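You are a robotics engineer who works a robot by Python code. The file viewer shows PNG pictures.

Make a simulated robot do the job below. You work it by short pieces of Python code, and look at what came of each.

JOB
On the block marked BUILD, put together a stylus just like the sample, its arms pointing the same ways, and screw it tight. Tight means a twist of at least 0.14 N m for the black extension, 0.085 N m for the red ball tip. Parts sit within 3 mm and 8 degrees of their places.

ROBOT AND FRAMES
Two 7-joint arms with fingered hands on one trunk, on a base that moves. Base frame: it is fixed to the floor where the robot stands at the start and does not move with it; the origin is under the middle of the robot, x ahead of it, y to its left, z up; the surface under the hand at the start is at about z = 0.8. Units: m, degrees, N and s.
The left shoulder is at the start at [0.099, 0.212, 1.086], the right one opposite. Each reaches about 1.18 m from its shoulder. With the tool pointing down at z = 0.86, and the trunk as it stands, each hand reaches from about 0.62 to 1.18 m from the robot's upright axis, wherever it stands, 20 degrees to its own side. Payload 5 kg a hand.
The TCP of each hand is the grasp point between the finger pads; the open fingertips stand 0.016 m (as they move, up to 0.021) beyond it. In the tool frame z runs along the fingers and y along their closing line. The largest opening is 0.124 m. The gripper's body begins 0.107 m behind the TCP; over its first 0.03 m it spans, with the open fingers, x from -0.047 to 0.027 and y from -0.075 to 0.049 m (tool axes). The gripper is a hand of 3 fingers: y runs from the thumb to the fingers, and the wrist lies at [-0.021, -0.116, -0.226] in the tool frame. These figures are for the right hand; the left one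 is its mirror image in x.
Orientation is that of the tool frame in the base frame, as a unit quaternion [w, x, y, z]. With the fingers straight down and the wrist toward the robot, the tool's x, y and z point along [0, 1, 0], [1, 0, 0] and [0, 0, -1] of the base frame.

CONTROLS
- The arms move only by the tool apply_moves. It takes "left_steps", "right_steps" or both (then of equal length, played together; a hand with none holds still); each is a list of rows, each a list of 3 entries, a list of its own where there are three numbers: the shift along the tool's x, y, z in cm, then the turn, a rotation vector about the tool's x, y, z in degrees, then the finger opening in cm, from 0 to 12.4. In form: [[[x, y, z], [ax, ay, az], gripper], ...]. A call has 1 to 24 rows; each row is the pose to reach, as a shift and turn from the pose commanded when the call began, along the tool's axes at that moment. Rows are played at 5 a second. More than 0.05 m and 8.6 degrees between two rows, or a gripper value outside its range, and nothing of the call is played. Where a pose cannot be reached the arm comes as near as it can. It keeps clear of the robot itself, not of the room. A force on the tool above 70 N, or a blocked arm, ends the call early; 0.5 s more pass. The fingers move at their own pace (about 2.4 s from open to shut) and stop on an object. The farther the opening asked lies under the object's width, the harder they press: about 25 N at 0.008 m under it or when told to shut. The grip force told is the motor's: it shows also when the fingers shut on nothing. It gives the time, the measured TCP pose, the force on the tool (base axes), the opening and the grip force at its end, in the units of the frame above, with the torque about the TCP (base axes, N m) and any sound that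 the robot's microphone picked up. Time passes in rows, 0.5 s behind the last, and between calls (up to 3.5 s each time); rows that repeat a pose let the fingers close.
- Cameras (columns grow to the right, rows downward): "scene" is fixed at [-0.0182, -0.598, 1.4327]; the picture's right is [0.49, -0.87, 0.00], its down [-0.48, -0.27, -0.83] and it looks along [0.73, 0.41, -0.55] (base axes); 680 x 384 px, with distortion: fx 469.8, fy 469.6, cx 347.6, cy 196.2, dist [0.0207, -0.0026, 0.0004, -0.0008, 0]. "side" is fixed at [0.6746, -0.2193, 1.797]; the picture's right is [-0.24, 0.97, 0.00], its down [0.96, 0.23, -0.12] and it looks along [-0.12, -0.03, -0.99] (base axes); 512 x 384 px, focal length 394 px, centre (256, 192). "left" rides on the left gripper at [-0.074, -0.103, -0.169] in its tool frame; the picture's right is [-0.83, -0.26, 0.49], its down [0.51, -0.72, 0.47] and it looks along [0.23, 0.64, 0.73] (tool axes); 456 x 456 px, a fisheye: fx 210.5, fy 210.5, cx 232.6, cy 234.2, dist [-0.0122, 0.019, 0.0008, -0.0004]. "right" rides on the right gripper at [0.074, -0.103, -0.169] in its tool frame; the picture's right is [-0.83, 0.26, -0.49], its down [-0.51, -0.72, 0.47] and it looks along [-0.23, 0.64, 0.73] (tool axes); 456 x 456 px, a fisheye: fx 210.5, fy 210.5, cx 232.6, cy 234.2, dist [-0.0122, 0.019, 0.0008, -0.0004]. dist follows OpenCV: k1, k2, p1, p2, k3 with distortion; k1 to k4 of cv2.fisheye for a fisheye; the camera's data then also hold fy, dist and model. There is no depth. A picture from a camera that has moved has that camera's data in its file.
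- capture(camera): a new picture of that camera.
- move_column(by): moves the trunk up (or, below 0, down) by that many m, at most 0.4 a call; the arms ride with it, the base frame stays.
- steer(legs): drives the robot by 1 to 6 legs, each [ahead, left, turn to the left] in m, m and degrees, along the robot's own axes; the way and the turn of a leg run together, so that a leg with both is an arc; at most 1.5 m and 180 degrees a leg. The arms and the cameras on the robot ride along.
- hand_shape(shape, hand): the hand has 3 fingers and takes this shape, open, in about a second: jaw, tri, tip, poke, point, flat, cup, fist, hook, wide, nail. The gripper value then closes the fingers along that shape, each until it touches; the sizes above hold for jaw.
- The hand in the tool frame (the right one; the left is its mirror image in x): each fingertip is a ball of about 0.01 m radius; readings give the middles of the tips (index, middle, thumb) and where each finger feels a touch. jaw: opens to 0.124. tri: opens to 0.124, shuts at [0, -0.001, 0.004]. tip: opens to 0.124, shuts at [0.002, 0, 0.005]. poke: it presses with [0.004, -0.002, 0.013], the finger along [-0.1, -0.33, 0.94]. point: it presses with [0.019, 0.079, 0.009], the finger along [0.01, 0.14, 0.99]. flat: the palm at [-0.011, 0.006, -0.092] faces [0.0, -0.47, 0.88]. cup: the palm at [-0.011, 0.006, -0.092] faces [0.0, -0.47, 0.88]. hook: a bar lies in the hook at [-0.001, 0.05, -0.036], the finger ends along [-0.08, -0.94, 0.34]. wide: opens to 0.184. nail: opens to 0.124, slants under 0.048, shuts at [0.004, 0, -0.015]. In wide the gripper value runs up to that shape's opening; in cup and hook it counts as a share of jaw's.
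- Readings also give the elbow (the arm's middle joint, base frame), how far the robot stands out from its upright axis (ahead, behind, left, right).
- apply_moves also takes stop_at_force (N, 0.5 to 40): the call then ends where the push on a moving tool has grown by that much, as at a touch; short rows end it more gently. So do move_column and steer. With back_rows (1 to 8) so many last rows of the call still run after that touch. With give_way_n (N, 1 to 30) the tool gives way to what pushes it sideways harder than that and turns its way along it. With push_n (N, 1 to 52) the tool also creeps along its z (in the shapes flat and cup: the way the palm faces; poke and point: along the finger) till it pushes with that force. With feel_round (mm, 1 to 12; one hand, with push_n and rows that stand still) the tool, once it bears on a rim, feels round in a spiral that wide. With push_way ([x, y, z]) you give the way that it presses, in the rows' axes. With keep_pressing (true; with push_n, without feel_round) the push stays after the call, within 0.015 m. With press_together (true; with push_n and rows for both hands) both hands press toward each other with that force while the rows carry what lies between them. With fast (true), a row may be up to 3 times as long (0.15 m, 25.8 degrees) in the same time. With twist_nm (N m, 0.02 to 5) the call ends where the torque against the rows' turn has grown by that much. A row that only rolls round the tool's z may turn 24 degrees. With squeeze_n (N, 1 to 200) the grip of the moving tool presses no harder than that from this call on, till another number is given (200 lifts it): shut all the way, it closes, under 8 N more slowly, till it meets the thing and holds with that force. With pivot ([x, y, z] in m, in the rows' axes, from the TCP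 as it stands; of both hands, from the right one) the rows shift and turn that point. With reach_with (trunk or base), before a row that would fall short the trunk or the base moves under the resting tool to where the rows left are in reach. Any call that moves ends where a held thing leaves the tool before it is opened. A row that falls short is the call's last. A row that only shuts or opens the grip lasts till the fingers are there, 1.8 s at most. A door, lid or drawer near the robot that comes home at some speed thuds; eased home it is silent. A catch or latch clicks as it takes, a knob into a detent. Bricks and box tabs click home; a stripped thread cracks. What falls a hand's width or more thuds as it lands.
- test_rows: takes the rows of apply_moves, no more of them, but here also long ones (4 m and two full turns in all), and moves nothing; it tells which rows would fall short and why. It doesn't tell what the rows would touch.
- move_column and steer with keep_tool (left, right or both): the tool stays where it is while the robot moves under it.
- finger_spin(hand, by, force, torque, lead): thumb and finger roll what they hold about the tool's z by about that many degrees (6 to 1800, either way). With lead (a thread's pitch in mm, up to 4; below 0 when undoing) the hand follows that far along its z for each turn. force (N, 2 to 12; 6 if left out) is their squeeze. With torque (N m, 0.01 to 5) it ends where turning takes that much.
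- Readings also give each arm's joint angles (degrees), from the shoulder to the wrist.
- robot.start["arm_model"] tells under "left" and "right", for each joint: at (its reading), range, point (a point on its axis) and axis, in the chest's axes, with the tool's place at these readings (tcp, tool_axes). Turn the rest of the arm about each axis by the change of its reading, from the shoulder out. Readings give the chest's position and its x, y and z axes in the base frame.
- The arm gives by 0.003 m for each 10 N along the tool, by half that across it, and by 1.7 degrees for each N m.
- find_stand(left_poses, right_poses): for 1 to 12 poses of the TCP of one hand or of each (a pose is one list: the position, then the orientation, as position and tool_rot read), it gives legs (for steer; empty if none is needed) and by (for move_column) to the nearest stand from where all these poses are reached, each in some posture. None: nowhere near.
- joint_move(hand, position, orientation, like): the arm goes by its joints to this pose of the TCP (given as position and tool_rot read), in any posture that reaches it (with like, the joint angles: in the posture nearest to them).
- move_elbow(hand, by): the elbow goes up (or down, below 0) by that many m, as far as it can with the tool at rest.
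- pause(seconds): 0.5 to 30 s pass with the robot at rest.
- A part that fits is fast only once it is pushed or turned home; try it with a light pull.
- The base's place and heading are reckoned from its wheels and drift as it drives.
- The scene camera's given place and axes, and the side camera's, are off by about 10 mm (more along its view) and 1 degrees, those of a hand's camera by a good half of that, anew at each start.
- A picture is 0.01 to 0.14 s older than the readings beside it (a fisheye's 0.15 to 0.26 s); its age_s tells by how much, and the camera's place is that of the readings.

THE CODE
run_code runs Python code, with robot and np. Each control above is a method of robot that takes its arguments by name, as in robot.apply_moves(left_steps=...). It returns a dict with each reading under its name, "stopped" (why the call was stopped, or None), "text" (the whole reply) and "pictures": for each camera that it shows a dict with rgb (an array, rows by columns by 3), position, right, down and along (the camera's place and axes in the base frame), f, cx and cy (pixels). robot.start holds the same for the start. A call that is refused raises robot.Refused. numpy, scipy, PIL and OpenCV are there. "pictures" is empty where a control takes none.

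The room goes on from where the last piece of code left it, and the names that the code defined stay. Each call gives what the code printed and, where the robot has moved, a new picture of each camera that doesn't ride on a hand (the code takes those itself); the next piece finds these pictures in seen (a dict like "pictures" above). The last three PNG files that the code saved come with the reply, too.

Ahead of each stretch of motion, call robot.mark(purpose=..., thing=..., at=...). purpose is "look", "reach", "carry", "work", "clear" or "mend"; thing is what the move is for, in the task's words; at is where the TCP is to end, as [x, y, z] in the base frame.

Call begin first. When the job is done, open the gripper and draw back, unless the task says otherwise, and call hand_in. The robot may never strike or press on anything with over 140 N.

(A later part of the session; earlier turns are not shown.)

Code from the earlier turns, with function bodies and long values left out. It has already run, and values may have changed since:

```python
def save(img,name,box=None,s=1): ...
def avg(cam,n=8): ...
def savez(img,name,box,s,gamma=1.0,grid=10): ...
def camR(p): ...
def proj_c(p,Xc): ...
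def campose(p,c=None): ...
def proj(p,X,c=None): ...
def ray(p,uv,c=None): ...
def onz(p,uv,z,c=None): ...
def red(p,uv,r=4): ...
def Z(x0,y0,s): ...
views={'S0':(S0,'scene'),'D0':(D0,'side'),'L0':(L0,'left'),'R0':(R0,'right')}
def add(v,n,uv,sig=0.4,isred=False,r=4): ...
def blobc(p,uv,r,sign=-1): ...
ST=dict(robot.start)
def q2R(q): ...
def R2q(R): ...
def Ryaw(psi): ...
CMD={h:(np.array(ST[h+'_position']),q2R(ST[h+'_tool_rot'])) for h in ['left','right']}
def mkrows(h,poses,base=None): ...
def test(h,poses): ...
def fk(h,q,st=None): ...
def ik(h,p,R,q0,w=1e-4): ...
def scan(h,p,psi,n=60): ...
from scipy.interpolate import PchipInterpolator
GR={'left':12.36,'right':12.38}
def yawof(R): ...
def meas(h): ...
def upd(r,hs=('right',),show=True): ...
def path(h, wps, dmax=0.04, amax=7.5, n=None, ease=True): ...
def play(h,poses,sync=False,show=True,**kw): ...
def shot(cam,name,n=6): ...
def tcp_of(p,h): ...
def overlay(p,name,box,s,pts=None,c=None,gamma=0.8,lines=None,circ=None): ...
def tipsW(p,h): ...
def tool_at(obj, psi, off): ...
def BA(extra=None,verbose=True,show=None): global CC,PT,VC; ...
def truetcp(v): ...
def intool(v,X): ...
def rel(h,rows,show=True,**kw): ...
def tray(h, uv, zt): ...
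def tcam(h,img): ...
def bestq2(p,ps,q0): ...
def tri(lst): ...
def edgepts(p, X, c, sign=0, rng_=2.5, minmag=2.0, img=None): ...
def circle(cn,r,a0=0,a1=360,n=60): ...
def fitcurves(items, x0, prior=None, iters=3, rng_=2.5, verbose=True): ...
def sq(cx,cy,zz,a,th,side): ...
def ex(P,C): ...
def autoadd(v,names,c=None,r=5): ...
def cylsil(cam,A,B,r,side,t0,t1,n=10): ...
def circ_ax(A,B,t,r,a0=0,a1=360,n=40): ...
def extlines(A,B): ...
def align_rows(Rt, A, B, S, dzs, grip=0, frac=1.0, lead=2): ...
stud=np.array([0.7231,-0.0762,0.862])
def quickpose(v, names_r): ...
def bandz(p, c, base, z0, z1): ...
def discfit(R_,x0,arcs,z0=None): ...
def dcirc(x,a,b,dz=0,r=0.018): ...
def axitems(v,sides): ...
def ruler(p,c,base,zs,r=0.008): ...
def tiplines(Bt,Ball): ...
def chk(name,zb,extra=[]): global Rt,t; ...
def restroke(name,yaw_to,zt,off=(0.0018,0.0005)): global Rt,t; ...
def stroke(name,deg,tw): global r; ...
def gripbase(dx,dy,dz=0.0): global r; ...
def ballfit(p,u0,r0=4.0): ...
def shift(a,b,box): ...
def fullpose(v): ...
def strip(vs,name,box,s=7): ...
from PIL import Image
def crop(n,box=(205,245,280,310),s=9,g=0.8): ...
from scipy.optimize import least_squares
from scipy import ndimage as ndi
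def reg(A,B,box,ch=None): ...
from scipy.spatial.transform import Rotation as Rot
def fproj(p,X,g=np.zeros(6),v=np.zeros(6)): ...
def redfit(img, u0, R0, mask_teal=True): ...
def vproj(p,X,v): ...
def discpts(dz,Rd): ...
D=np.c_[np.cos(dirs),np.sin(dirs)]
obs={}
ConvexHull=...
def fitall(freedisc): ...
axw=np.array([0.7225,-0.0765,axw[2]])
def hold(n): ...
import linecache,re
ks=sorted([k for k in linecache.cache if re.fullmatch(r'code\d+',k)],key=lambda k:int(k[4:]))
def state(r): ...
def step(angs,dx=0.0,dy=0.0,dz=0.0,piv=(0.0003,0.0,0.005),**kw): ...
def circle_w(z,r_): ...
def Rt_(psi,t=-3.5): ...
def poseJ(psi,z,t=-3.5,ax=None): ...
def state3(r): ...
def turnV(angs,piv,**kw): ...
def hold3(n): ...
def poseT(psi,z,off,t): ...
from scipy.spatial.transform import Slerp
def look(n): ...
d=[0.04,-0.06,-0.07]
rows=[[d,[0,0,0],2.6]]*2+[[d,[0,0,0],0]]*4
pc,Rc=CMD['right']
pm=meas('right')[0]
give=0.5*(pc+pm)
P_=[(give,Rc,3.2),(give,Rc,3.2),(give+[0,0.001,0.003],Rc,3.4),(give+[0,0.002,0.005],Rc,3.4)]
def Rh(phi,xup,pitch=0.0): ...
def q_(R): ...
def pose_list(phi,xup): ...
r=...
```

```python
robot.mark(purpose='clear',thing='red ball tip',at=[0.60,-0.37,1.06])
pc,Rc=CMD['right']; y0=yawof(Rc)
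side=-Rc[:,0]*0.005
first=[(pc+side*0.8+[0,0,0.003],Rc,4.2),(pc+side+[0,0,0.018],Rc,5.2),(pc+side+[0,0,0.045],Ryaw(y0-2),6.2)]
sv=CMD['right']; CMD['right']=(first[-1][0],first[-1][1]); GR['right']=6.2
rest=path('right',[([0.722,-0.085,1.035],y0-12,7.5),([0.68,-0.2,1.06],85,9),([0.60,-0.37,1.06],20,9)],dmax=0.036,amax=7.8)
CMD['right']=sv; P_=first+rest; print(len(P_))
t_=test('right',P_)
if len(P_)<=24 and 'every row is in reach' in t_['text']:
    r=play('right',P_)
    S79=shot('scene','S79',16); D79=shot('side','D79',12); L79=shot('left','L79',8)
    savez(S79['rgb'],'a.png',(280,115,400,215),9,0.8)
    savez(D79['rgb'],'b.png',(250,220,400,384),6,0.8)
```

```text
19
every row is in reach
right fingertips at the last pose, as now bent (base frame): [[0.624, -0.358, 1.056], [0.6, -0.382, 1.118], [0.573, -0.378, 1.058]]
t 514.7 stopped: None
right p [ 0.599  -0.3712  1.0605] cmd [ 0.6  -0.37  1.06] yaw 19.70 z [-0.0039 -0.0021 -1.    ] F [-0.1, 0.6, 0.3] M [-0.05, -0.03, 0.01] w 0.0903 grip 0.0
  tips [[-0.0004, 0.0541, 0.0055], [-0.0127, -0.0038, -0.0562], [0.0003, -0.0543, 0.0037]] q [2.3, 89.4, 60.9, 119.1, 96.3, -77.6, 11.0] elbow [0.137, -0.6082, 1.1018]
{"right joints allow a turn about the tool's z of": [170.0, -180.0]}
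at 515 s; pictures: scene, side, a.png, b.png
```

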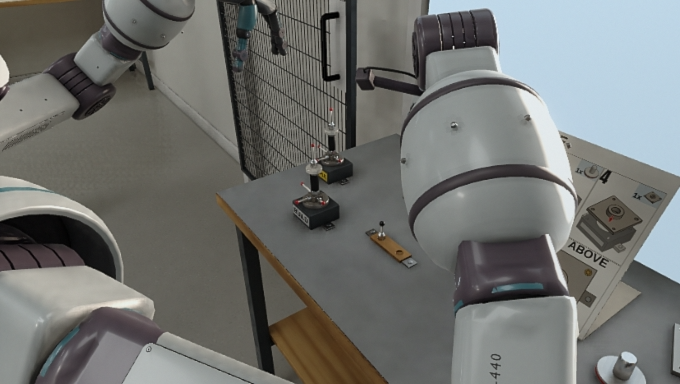

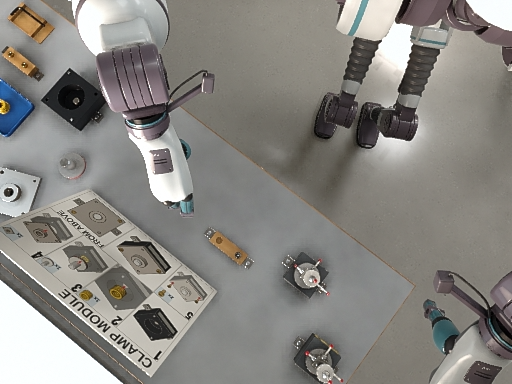

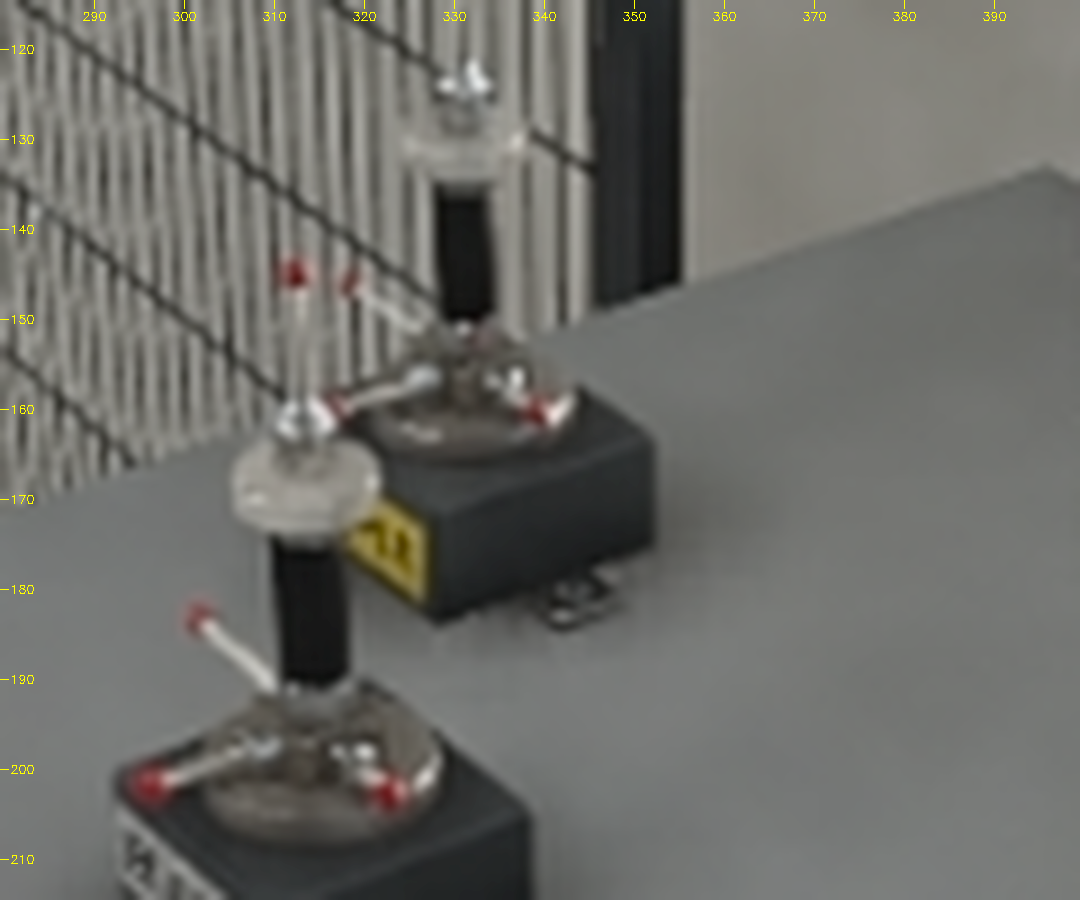

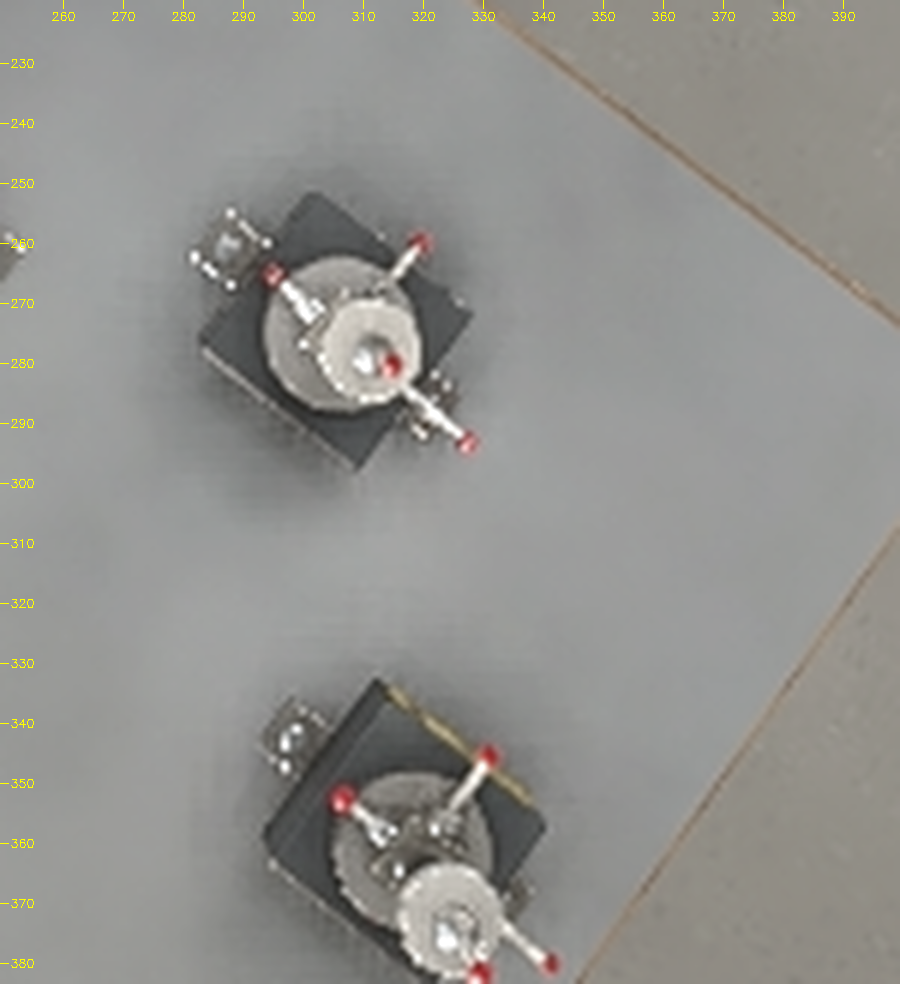

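```python
print([k for k in PT if k.startswith('sa')], {k:np.round(PT[k],4) for k in PT if k.startswith('sa')})
def zon(p,c,xy,uv):
    zs=np.arange(0.95,1.02,0.0001); U=proj(p,np.c_[np.full(len(zs),xy[0]),np.full(len(zs),xy[1]),zs],c); i=np.argmin(np.linalg.norm(U-uv,axis=1)); return zs[i],np.round(U[i]-uv,2)
ub=red(S79,red(S79,(312.3,144.8),3),3); us=proj(S79,PT['sa_top'],CC['scene'])[0]; us=red(S79,red(S79,us,3),3)
print('build ball',ub,zon(S79,CC['scene'],axw,ub),'S52/53',red(views['S52'][0],(312.3,144.3),3),red(views['S53'][0],(312.3,144.3),3))
print('sample ball',us,zon(S79,CC['scene'],PT['sa_top'],us))
for k in ('b2_s','b2_m','b2_l','sa_s','sa_m','sa_l'):
    u=proj(S79,PT[k],CC['scene'])[0]; v=proj(D79,PT[k],CC['side'])[0]
    print(k,np.round(red(S79,red(S79,u,3),3)-u,2),np.round(red(D79,red(D79,v,3),3)-v,2))
v=proj(D79,np.array([axw[0],axw[1],0.984]),CC['side'])[0]; print('top ball',np.round(red(D79,red(D79,v,3),3)-v,2))
print('ext band',bandz(S79,CC['scene'],stud,0.864,0.92))
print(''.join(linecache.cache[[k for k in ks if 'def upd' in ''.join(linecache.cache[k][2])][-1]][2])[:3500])
print(CMD['left'],meas('left'),GR)
```

```text
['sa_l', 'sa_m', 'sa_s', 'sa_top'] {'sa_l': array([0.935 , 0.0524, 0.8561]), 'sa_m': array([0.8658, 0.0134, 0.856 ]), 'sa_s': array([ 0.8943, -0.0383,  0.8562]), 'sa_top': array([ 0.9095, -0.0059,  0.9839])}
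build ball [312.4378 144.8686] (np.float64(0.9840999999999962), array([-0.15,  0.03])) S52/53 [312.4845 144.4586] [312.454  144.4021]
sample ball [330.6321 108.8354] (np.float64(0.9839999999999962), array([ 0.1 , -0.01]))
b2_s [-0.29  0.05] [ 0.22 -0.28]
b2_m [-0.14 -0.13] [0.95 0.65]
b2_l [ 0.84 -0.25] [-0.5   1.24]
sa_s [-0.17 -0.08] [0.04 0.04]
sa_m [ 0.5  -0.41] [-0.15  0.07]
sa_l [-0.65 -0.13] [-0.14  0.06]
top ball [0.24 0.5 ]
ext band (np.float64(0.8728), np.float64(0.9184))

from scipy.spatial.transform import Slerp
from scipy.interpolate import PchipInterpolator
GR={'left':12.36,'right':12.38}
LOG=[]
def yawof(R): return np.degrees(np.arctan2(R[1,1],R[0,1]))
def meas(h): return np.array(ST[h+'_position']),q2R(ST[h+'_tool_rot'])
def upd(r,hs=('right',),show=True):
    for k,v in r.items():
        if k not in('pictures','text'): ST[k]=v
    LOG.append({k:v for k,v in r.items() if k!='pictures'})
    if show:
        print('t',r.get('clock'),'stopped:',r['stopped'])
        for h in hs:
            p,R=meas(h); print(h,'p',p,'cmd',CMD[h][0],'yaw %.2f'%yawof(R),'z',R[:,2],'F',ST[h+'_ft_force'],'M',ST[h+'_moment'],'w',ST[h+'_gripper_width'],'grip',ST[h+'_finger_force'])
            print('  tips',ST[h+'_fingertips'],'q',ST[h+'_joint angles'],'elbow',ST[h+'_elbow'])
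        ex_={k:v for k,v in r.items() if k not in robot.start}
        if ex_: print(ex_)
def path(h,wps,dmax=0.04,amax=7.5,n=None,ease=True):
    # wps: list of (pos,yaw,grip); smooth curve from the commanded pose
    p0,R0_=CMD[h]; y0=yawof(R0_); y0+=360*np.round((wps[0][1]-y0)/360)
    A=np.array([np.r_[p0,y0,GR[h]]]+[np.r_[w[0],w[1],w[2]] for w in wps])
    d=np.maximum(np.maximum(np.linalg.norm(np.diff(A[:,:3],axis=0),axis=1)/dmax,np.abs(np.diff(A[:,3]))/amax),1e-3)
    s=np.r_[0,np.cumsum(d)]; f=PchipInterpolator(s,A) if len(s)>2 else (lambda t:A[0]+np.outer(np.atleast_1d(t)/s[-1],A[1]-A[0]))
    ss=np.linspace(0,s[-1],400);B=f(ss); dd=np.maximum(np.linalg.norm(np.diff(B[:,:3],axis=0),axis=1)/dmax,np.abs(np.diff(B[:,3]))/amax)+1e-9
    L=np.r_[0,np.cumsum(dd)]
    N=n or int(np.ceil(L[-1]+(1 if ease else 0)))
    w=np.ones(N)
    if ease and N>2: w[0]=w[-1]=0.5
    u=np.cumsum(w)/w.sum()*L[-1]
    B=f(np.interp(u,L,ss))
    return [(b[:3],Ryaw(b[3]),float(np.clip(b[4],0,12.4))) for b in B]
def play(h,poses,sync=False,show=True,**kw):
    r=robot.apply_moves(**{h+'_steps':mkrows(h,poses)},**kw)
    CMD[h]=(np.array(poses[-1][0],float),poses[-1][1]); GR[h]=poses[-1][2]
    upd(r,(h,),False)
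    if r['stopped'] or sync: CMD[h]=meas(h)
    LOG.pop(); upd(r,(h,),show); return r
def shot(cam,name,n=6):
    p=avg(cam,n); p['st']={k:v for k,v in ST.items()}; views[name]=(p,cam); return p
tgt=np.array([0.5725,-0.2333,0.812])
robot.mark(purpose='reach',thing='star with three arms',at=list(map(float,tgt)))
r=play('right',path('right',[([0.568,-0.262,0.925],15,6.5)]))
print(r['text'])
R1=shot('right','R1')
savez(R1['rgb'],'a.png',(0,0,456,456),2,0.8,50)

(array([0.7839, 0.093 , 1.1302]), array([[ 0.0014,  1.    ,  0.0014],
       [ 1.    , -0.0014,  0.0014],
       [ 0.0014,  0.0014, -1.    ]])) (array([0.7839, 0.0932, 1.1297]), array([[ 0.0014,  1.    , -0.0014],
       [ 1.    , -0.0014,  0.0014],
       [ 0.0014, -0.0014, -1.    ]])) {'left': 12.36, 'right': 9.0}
at 515 s; pictures: none, as the robot has not moved
```

```python
tiles=[crop(n,(296,132,330,178),14) for n in ('S39','S52','S53','S79')]
W,H_=tiles[0].size; oo=Image.new('RGB',(4*W,H_))
for i,im in enumerate(tiles): oo.paste(im,(i*W,0))
oo.save('a.png')
for n in ('S52','S53'):
    print(n,'static shift vs S79',reg(views[n][0]['rgb'].astype(float),S79['rgb'].astype(float),(590,345,660,383)),reg(views[n][0]['rgb'].astype(float),S79['rgb'].astype(float),(215,185,260,230)))
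use=['R41','R43','R46','R48','R50','R52','R53','t60','t62','t63','t64','t66','t67','t70','t71b','t76','t77','t78']
for n in use:
    if n in obs: continue
    p=views[n][0]; img=p['rgb']; v0=np.zeros(6); o={'balls':{}}
    for k in ('b2_s','b2_m','b2_l'):
        u=vproj(p,PT[k],v0)[0]; f=redfit(img,u,2.5)
        if f is not None and np.hypot(*(f[0]-u))<3 and f[1]>8: o['balls'][k]=f
    u=vproj(p,[axw[0],axw[1],0.984],v0)[0]; o['tip']=redfit(img,u,4.5)
    U=vproj(p,discpts(0,0.018),v0); c=U.mean(0); G=ndi.gaussian_filter(img.astype(float).mean(2),0.5); H=ConvexHull(U).equations; pts=[]
    for d in D:
        t=np.min([-(e[:2]@c+e[2])/(e[:2]@d) for e in H if e[:2]@d>1e-6]); s=np.arange(t-2.5,t+2.51,0.1)
        prof=ndi.map_coordinates(G,[c[1]+s*d[1],c[0]+s*d[0]],order=3); g=-np.gradient(prof,0.1); i=np.argmax(g)
        if 2<i<len(s)-3 and g[i]>10: pts.append(c+s[i]*d)
    o['edge']=np.array(pts); obs[n]=o
s1=fitall(False)
```

```text
S52 static shift vs S79 (array([ 0.  , -0.01]), 2.9) (array([-1.61, 23.65]), 31.1)
S53 static shift vs S79 (array([ 0.  , -0.02]), 3.1) (array([-1.71, 23.81]), 31.4)
Rd 0.01844068452675519 axis [-0.0004  0.    ]
R41 ball dz 0.19 disc dz 0.00 hand [-2.6  1.5 -0.5] area 66.0
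R43 ball dz -0.28 disc dz -0.00 hand [ 0.5 -0.7  0.1] area 72.0
R46 ball dz -0.07 disc dz 0.00 hand [-1.4  0.1 -0.4] area 60.0
R48 ball dz -0.29 disc dz 0.00 hand [ 0.4 -0.3 -0.4] area 63.0
R50 ball dz -1.05 disc dz 0.00 hand [-0.   0.1 -0. ] area 59.0
R52 ball dz 0.82 disc dz -0.00 hand [ 1.6 -0.1 -0. ] area 70.0
R53 ball dz 0.38 disc dz -0.00 hand [ 1.2 -0.4  0.2] area 72.0
t60 ball dz -0.63 disc dz -0.00 hand [-0.6 -0.1  0.1] area 66.0
t62 ball dz -0.46 disc dz 0.00 hand [ 0.   0.2 -0.3] area 72.0
t63 ball dz -0.84 disc dz 0.00 hand [ 0.2  0.1 -0.3] area 57.0
t64 ball dz -1.13 disc dz 0.00 hand [-0.1 -1.1 -1.8] area 69.0
t66 ball dz 0.96 disc dz -0.00 hand [-0.4  0.3  0.6] area 77.0
t67 ball dz -0.89 disc dz 0.00 hand [ 0.3 -0.1 -0.1] area 71.0
t70 ball dz -1.29 disc dz 0.00 hand [-1.6 -0.3  0.1] area 65.0
t71b ball dz 0.40 disc dz 0.00 hand [-0.2 -0.9 -0.1] area 62.0
t76 ball dz -1.05 disc dz -0.00 hand [0.2 1.  0.6] area 66.0
t77 ball dz -1.51 disc dz 0.00 hand [ 0.4 -0.9 -0.8] area 57.0
t78 ball dz -0.24 disc dz 0.00 hand [1.3 1.2 0.1] area 67.0
at 515 s; pictures: a.png
```

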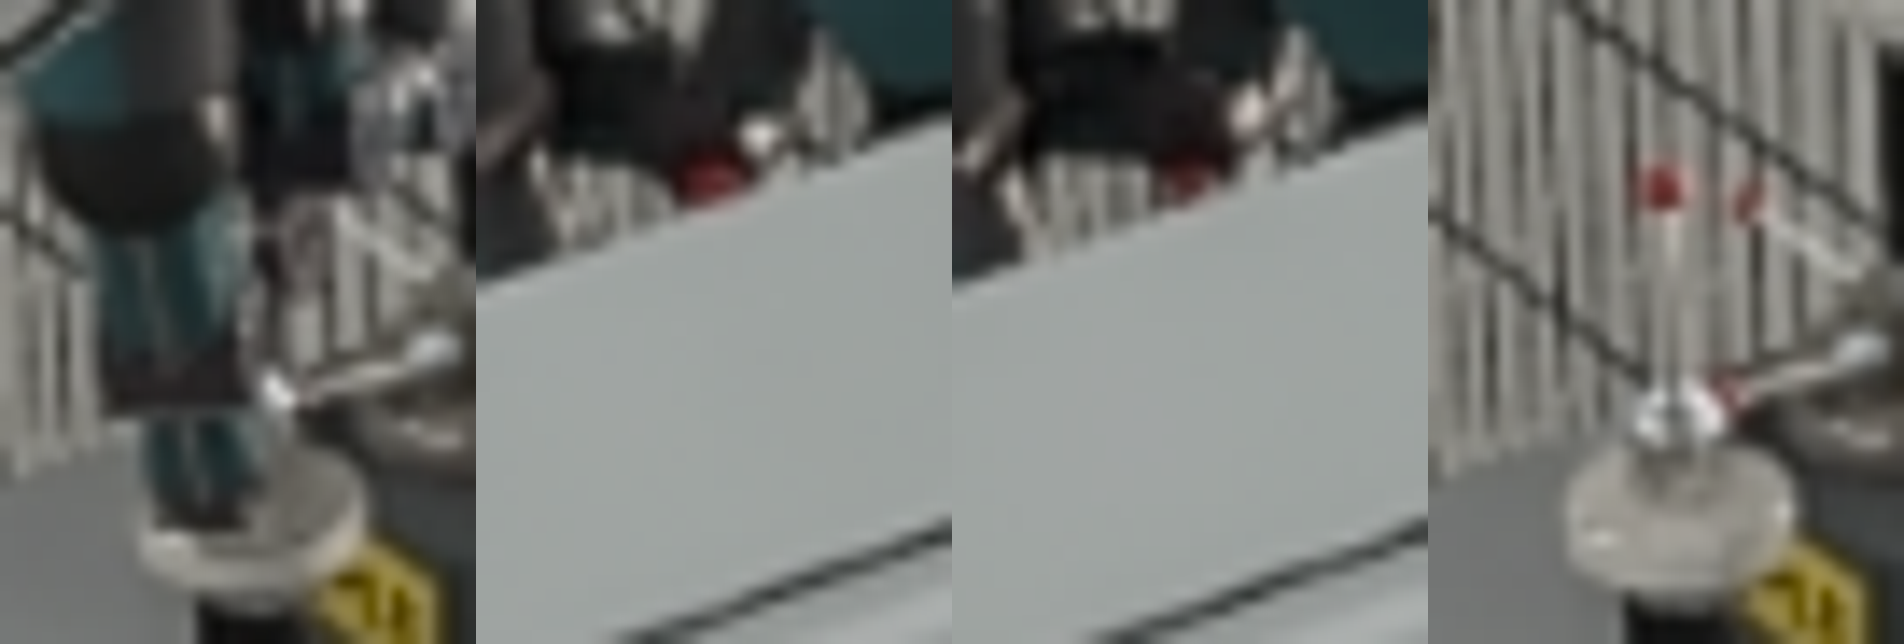

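```python
def back(p,c,uv,z,x0):
    s=least_squares(lambda xy:proj(p,np.array([xy[0],xy[1],z]),c)[0]-uv,np.array(x0[:2]),x_scale=0.001); return s.x
def stardir(p,c,pre,r_,keys=('s','m','l')):
    P=[];Q=[]
    for k in keys:
        X=PT[pre+'_'+k]; u=proj(p,X,c)[0]; u=red(p,red(p,u,r_),r_)
        P.append(back(p,c,u,X[2],X)); Q.append(PT['sa_'+k][:2])
    P=np.array(P);Q=np.array(Q); a=P-P.mean(0); b=Q-Q.mean(0)
    return np.degrees(np.arctan2(np.sum(b[:,0]*a[:,1]-b[:,1]*a[:,0]),np.sum(a*b))),P
print('top: build',stardir(D79,CC['side'],'b2',3)[0],'sample',stardir(D79,CC['side'],'sa',3)[0])
print('scene: build',stardir(S79,CC['scene'],'b2',3)[0],'sample',stardir(S79,CC['scene'],'sa',3)[0])
for n,(p,cam) in views.items():
    if cam in('side','scene') and p.get('st',{}).get('clock',0)>150:
        try: print(n,cam,p['st']['clock'],round(stardir(p,CC[cam],'b2',3)[0],1))
        except Exception as e: print(n,e)
for n in ['R18','R36','R40','R41','R43','R46','R48','R50','R52','t60','t61','t62','t64','t66','t67','t70','t71b','t76','t77','t78']:
    p=views[n][0]; print(n,round(stardir(p,CC['right'],'b2',6,('s','m'))[0],1),end='; ')
```

```text
top: build -3.179754189468235 sample -0.06490937989893465
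scene: build -2.2463236939113904 sample 0.6245716792671783
S17 scene 154.1 -0.5
S21 scene 169.4 -0.1
D21 side 169.4 -0.7
S27 scene 184.1 -1.6
S31 scene 196.8 -5.8
D31 side 196.8 -0.6
S36 scene 208.4 0.9
S39 scene 215.1 -0.1
S52 scene 342.3 0.0
S53 scene 367.0 1.7
S79 scene 514.7 -2.2
D79 side 514.7 -3.2
R18 0.1; R36 -0.0; R40 -0.9; R41 -0.3; R43 -0.6; R46 -0.4; R48 -1.9; R50 -2.3; R52 -1.9; t60 -3.0; t61 -2.1; t62 -2.7; t64 -2.7; t66 -2.7; t67 -3.0; t70 -3.3; t71b -3.0; t76 -2.9; t77 -2.1; t78 -2.9;
at 515 s; pictures: none, as the robot has not moved
```

```python
def RL(phi,roll=-2.5,pitch=0.0): return Rh(phi,False,pitch)@Rot.from_rotvec([0,0,np.radians(roll)]).as_matrix()
def gpath(h,wps,dmax=0.036,amax=7.8,ease=True):
    p0,R0_=CMD[h]; Ps=np.array([p0]+[w[0] for w in wps]); Rs=Rot.from_matrix([R0_]+[w[1] for w in wps]); G=np.array([GR[h]]+[w[2] for w in wps])
    d=np.maximum(np.maximum(np.linalg.norm(np.diff(Ps,axis=0),axis=1)/dmax,np.degrees((Rs[1:]*Rs[:-1].inv()).magnitude())/amax),1e-3)
    s=np.r_[0,np.cumsum(d)]
    f=PchipInterpolator(s,np.c_[Ps,G]) if len(s)>2 else (lambda t:np.c_[Ps,G][0]+np.outer(np.atleast_1d(t)/s[-1],np.diff(np.c_[Ps,G],axis=0)[0]))
    sl=Slerp(s,Rs); ss=np.linspace(0,s[-1],400); B=f(ss); RR=sl(ss)
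    dd=np.maximum(np.linalg.norm(np.diff(B[:,:3],axis=0),axis=1)/dmax,np.degrees((RR[1:]*RR[:-1].inv()).magnitude())/amax)+1e-9
    L=np.r_[0,np.cumsum(dd)]; N=int(np.ceil(L[-1]+1)); w=np.ones(N)
    if N>2: w[0]=w[-1]=0.5
    u=np.clip(np.interp(np.cumsum(w)/w.sum()*L[-1],L,ss),0,s[-1]); B=f(u); RR=sl(u).as_matrix()
    return [(b[:3],R,float(np.clip(b[3],0,12.4))) for b,R in zip(B,RR)]
phi0=-62
Rg=RL(phi0); cen=np.array([axw[0],axw[1],0.948])
pre=cen-Rg[:,2]*0.07+[0,0,0.004]
Rm_=Slerp([0,1],Rot.from_matrix([CMD['left'][1],Rg]))(0.6).as_matrix()
P_=gpath('left',[(np.array([0.715,0.045,1.035]),Rm_,7.0),(pre,Rg,4.0)]); print(len(P_),pre)
more=[(cen,Rg,3.0)]+[(cen,RL(phi0-a),3.0) for a in (10,20,30,40)]
t_=test('left',P_+more); print(t_['text'])
```

```text
14 [ 0.6896 -0.0147  0.952 ]
every row is in reach
left fingertips at the last pose, as now bent (base frame): [[0.791, -0.095, 0.954], [0.79, -0.096, 0.929], [0.652, -0.064, 0.952]]
every row is in reach
left fingertips at the last pose, as now bent (base frame): [[0.791, -0.095, 0.954], [0.79, -0.096, 0.929], [0.652, -0.064, 0.952]]
at 515 s; pictures: scene, side
```

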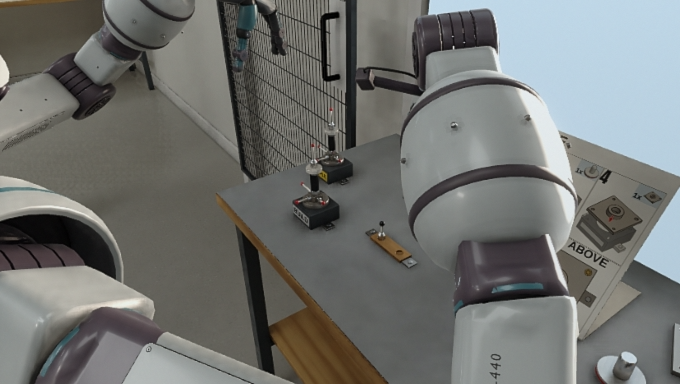

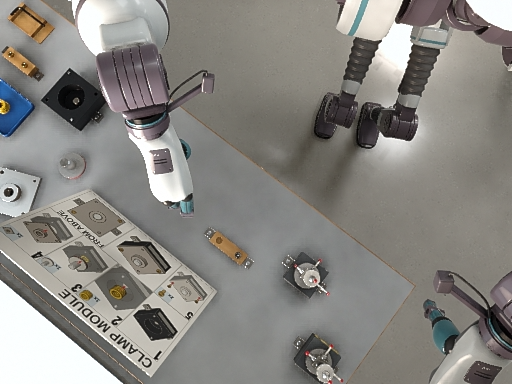

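```python
robot.mark(purpose='reach',thing='red ball tip',at=[float(axw[0]),float(axw[1]),0.943])
r=robot.hand_shape(shape='tip',hand='left'); upd(r,('left',),False); GR['left']=12.4
r=play('left',P_)
L80=shot('left','L80',10); S80=shot('scene','S80',8); D80=shot('side','D80',8)
overlay(L80,'a.png',(130,170,350,390),5,[np.array([axw[0],axw[1],0.984]),PT['b2_s'],PT['b2_m'],PT['b2_l'],PT['sa_top'],PT['sa_s'],PT['sa_m'],PT['sa_l']],CC['left'],gamma=0.8,lines=[circle_w(0.9305,0.007),circle_w(0.9438,0.007),circle_w(0.9305,0.018),circle_w(0.9235,0.018)])
savez(S80['rgb'],'b.png',(220,100,380,240),7,0.8)
```

```text
t 519.0 stopped: None
left p [ 0.6889 -0.0131  0.9517] cmd [ 0.6896 -0.0147  0.952 ] yaw 28.19 z [ 0.4726 -0.8813  0.0021] F [0.2, 0.4, -0.1] M [0.0, 0.01, -0.02] w 0.0398 grip 0.0
  tips [[-0.0012, 0.0264, 0.0048], [0.0131, -0.005, -0.0579], [-0.0001, -0.0308, 0.0043]] q [57.4, 20.7, -40.6, 133.1, -10.8, -54.3, 128.1] elbow [0.2996, 0.4362, 0.6711]
{"left joints allow a turn about the tool's z of": [320.0, -100.0]}
at 519 s; pictures: scene, side, a.png, b.png
```

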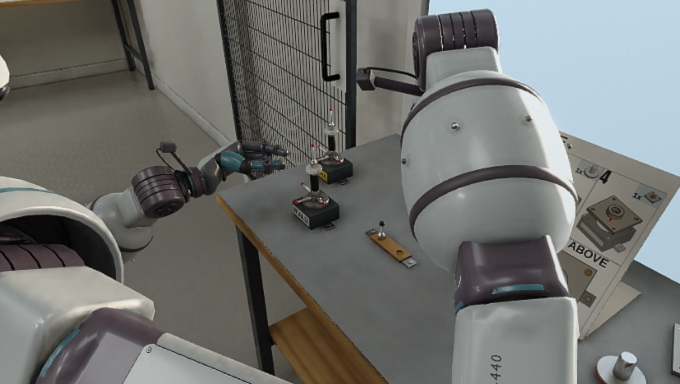

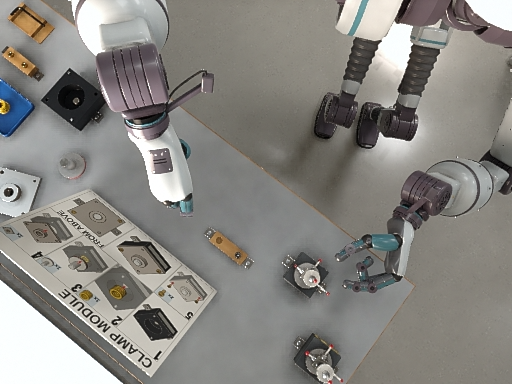

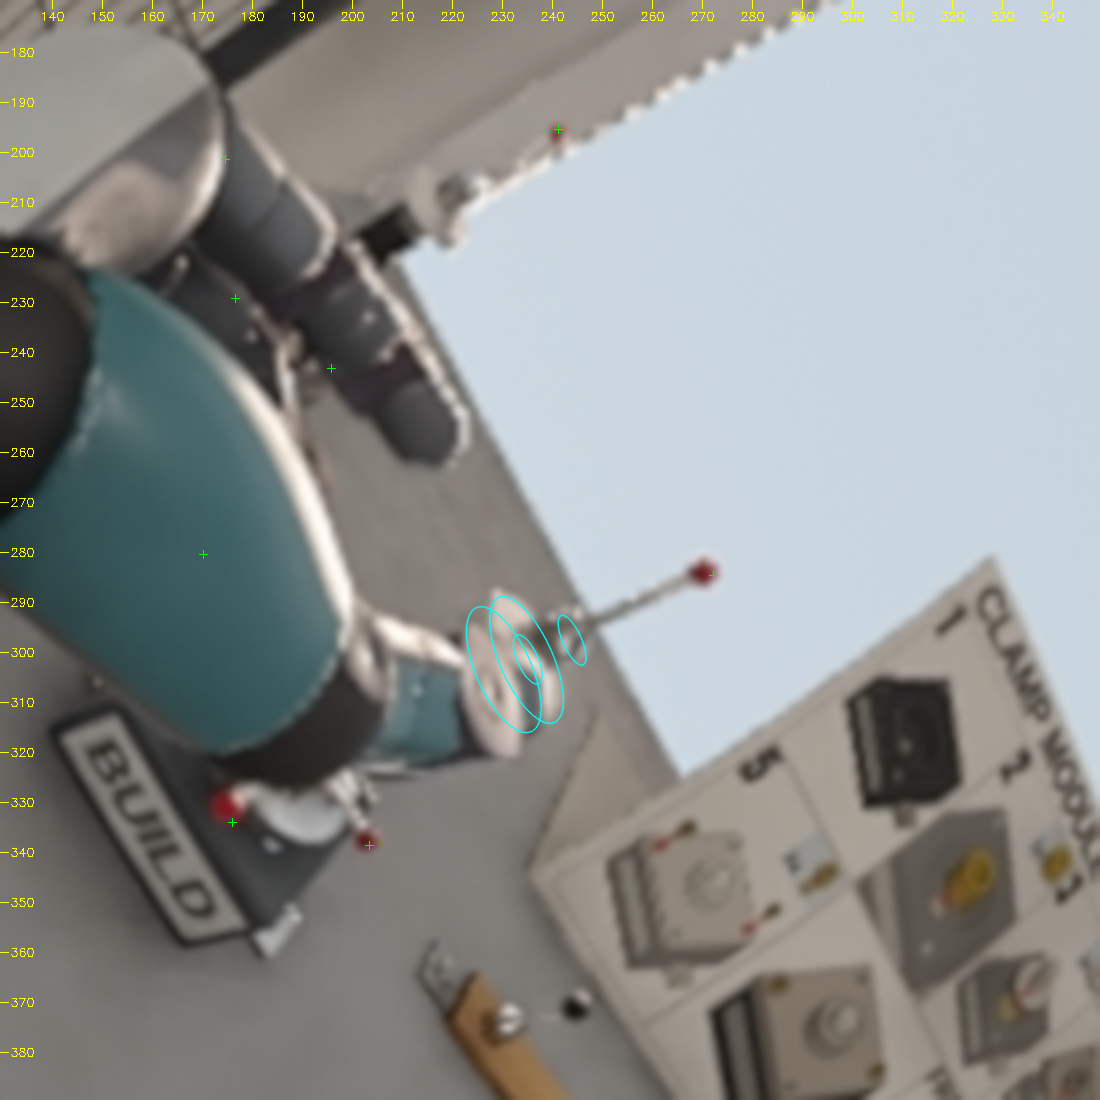

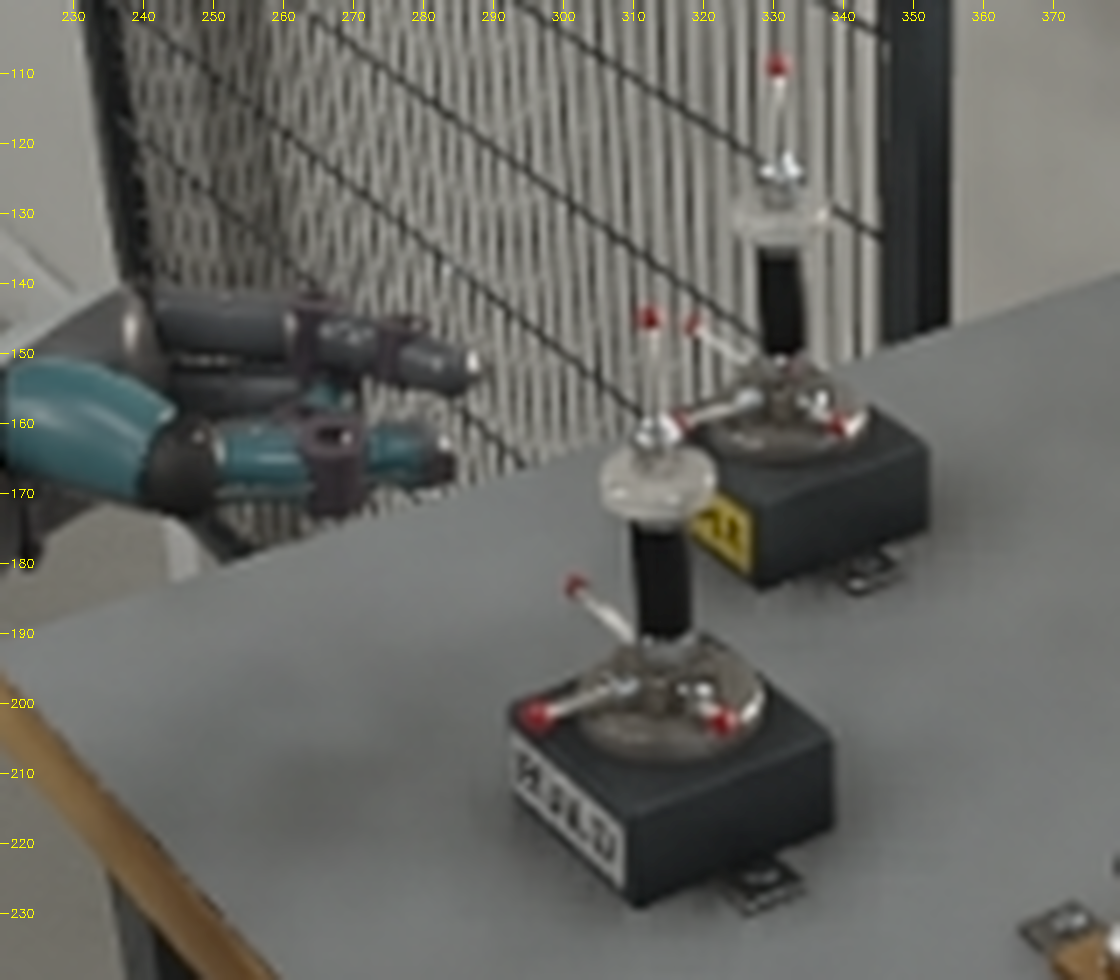

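```python
pL,RLm=meas('left'); tips=np.array(ST['left_fingertips'])@RLm.T+pL; print(tips)
def ax_lines(p,R):
    return [np.array([p+R@np.array([0,0,z]) for z in np.linspace(-0.06,0.02,9)])]+[np.array([p+R@np.array([0,y,z]) for y in (-0.04,0.04)]) for z in (0,-0.02,-0.04)]
overlay(D80,'a.png',(295,225,405,310),10,list(tips)+[np.array([axw[0],axw[1],0.984])],CC['side'],gamma=0.8,lines=ax_lines(pL,RLm)+[circle_w(0.9305,0.018)],circ=[(t,0.0085) for t in tips])
overlay(S80,'b.png',(245,132,330,185),13,list(tips),CC['scene'],gamma=0.8,circ=[(t,0.0085) for t in tips],lines=[circle_w(0.9305,0.018),circle_w(0.9438,0.007)])
overlay(L80,'c.png',(185,225,290,335),9,list(tips),CC['left'],gamma=0.8,circ=[(t,0.0085) for t in tips],lines=[circle_w(0.9305,0.018),circle_w(0.9438,0.007)])
```

```text
[[ 0.7145 -0.0048  0.9517]
 [ 0.6566  0.0353  0.9387]
 [ 0.6638 -0.0314  0.9532]]
at 519 s; pictures: a.png, b.png, c.png
```

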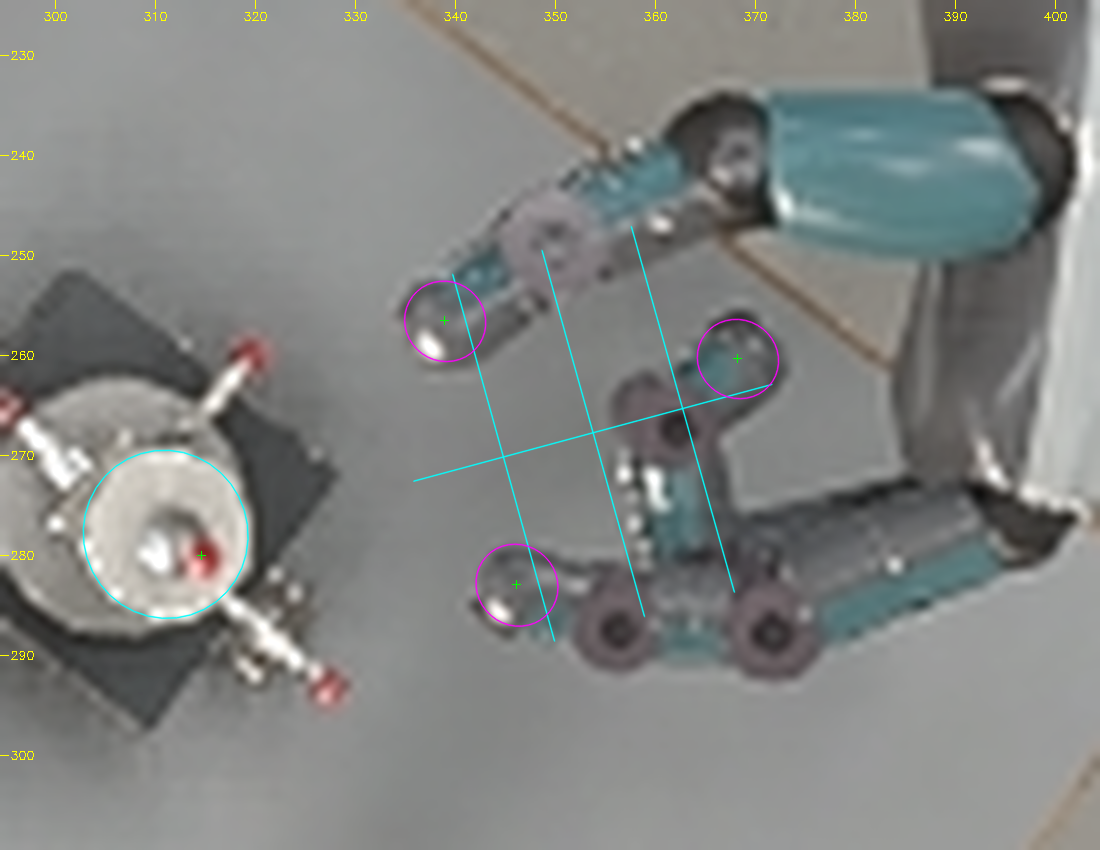

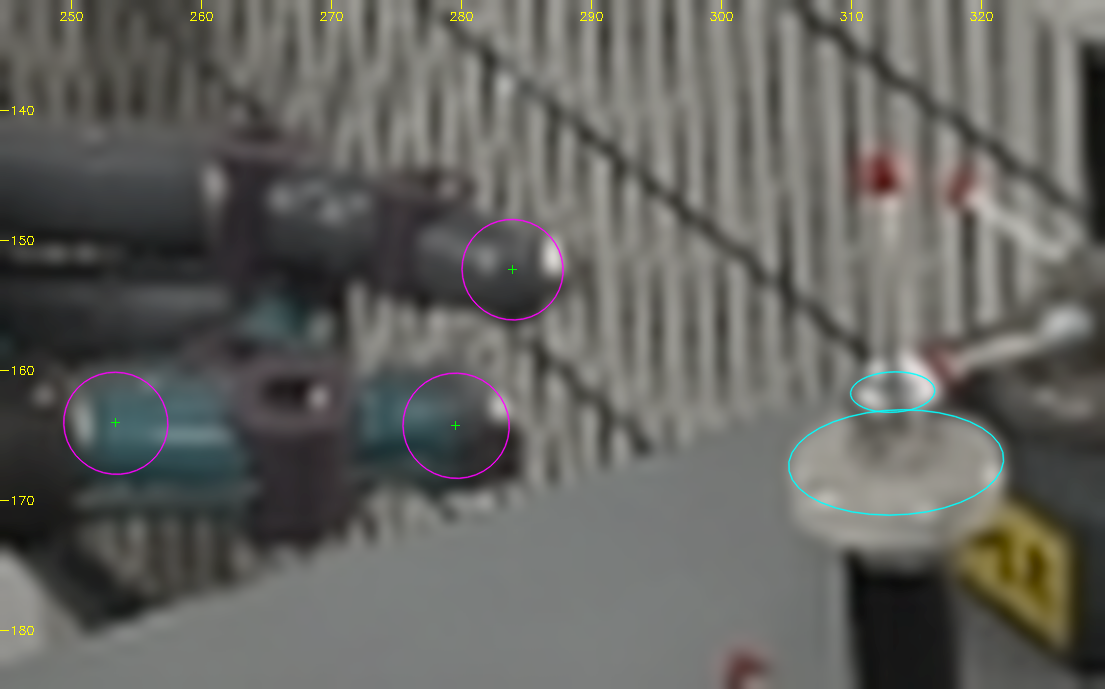

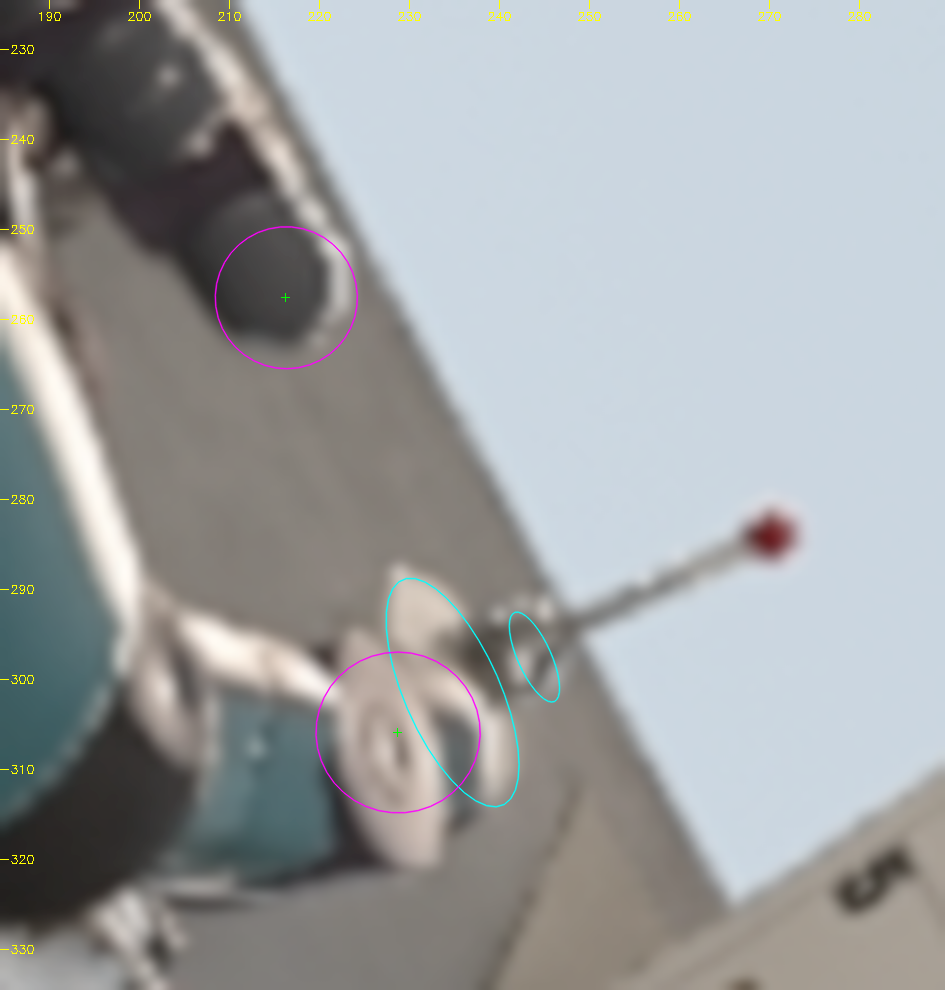

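```python
offL=np.array([0.0,-0.001,0.0034])
def poseL(phi,z,off=offL,ax=None):
    ax=axw if ax is None else ax
    R=RL(phi); p=np.array([ax[0],ax[1],0])-R@np.array(off); return np.array([p[0],p[1],z]),R
pe,Re=poseL(phi0,0.9455)
pc,Rc=CMD['left']
P_=[(pc+(pe-pc)*e,Re,g) for e,g in ((0.15,3.8),(0.42,3.4),(0.7,3.0),(0.9,2.7),(1.0,2.6),(1.0,2.6))]
r=play('left',P_,stop_at_force=4) if False else play('left',P_)
def lookL(n):
    L=shot('left','L'+n,8); S=shot('scene','S'+n,12); Dd=shot('side','D'+n,12)
    pL,RLm=meas('left'); tips=np.array(ST['left_fingertips'])@RLm.T+pL
    print('axis by encoders',RLm.T@(np.array([axw[0],axw[1],pL[2]])-pL),'tips z',tips[:,2],'touch',r.get('left_touch'))
    overlay(Dd,'a.png',(288,250,352,305),16,[tips[0],tips[2]],CC['side'],gamma=0.8,lines=[circle_w(0.9305,0.018),circle_w(0.9438,0.007)],circ=[(t,0.0085) for t in tips[[0,2]]])
    overlay(S,'b.png',(285,140,335,185),20,[tips[0],tips[2]],CC['scene'],gamma=0.8,circ=[(t,0.0085) for t in tips[[0,2]]],lines=[circle_w(0.9305,0.018),circle_w(0.9438,0.007)])
    savez(L['rgb'],'c.png',(175,225,280,335),9,0.8)
lookL('81')
```

```text
t 520.8 stopped: None
left p [ 0.7222 -0.0728  0.9455] cmd [ 0.7218 -0.073   0.9455] yaw 28.19 z [ 0.4726 -0.8813  0.0021] F [-0.3, -0.2, 0.2] M [0.01, 0.0, 0.01] w 0.0252 grip 0.1
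  tips [[-0.0016, 0.0236, 0.0054], [0.0127, -0.0042, -0.0558], [0.0007, -0.0239, 0.0029]] q [60.7, 13.6, -43.7, 125.4, -14.4, -53.6, 127.9] elbow [0.3277, 0.3781, 0.6686]
{"left joints allow a turn about the tool's z of": [320.0, -110.0]}
axis by encoders [ 0.0001 -0.0015  0.0034] tips z [0.9461 0.9329 0.9459] touch None
at 521 s; pictures: scene, side, a.png, b.png, c.png
```

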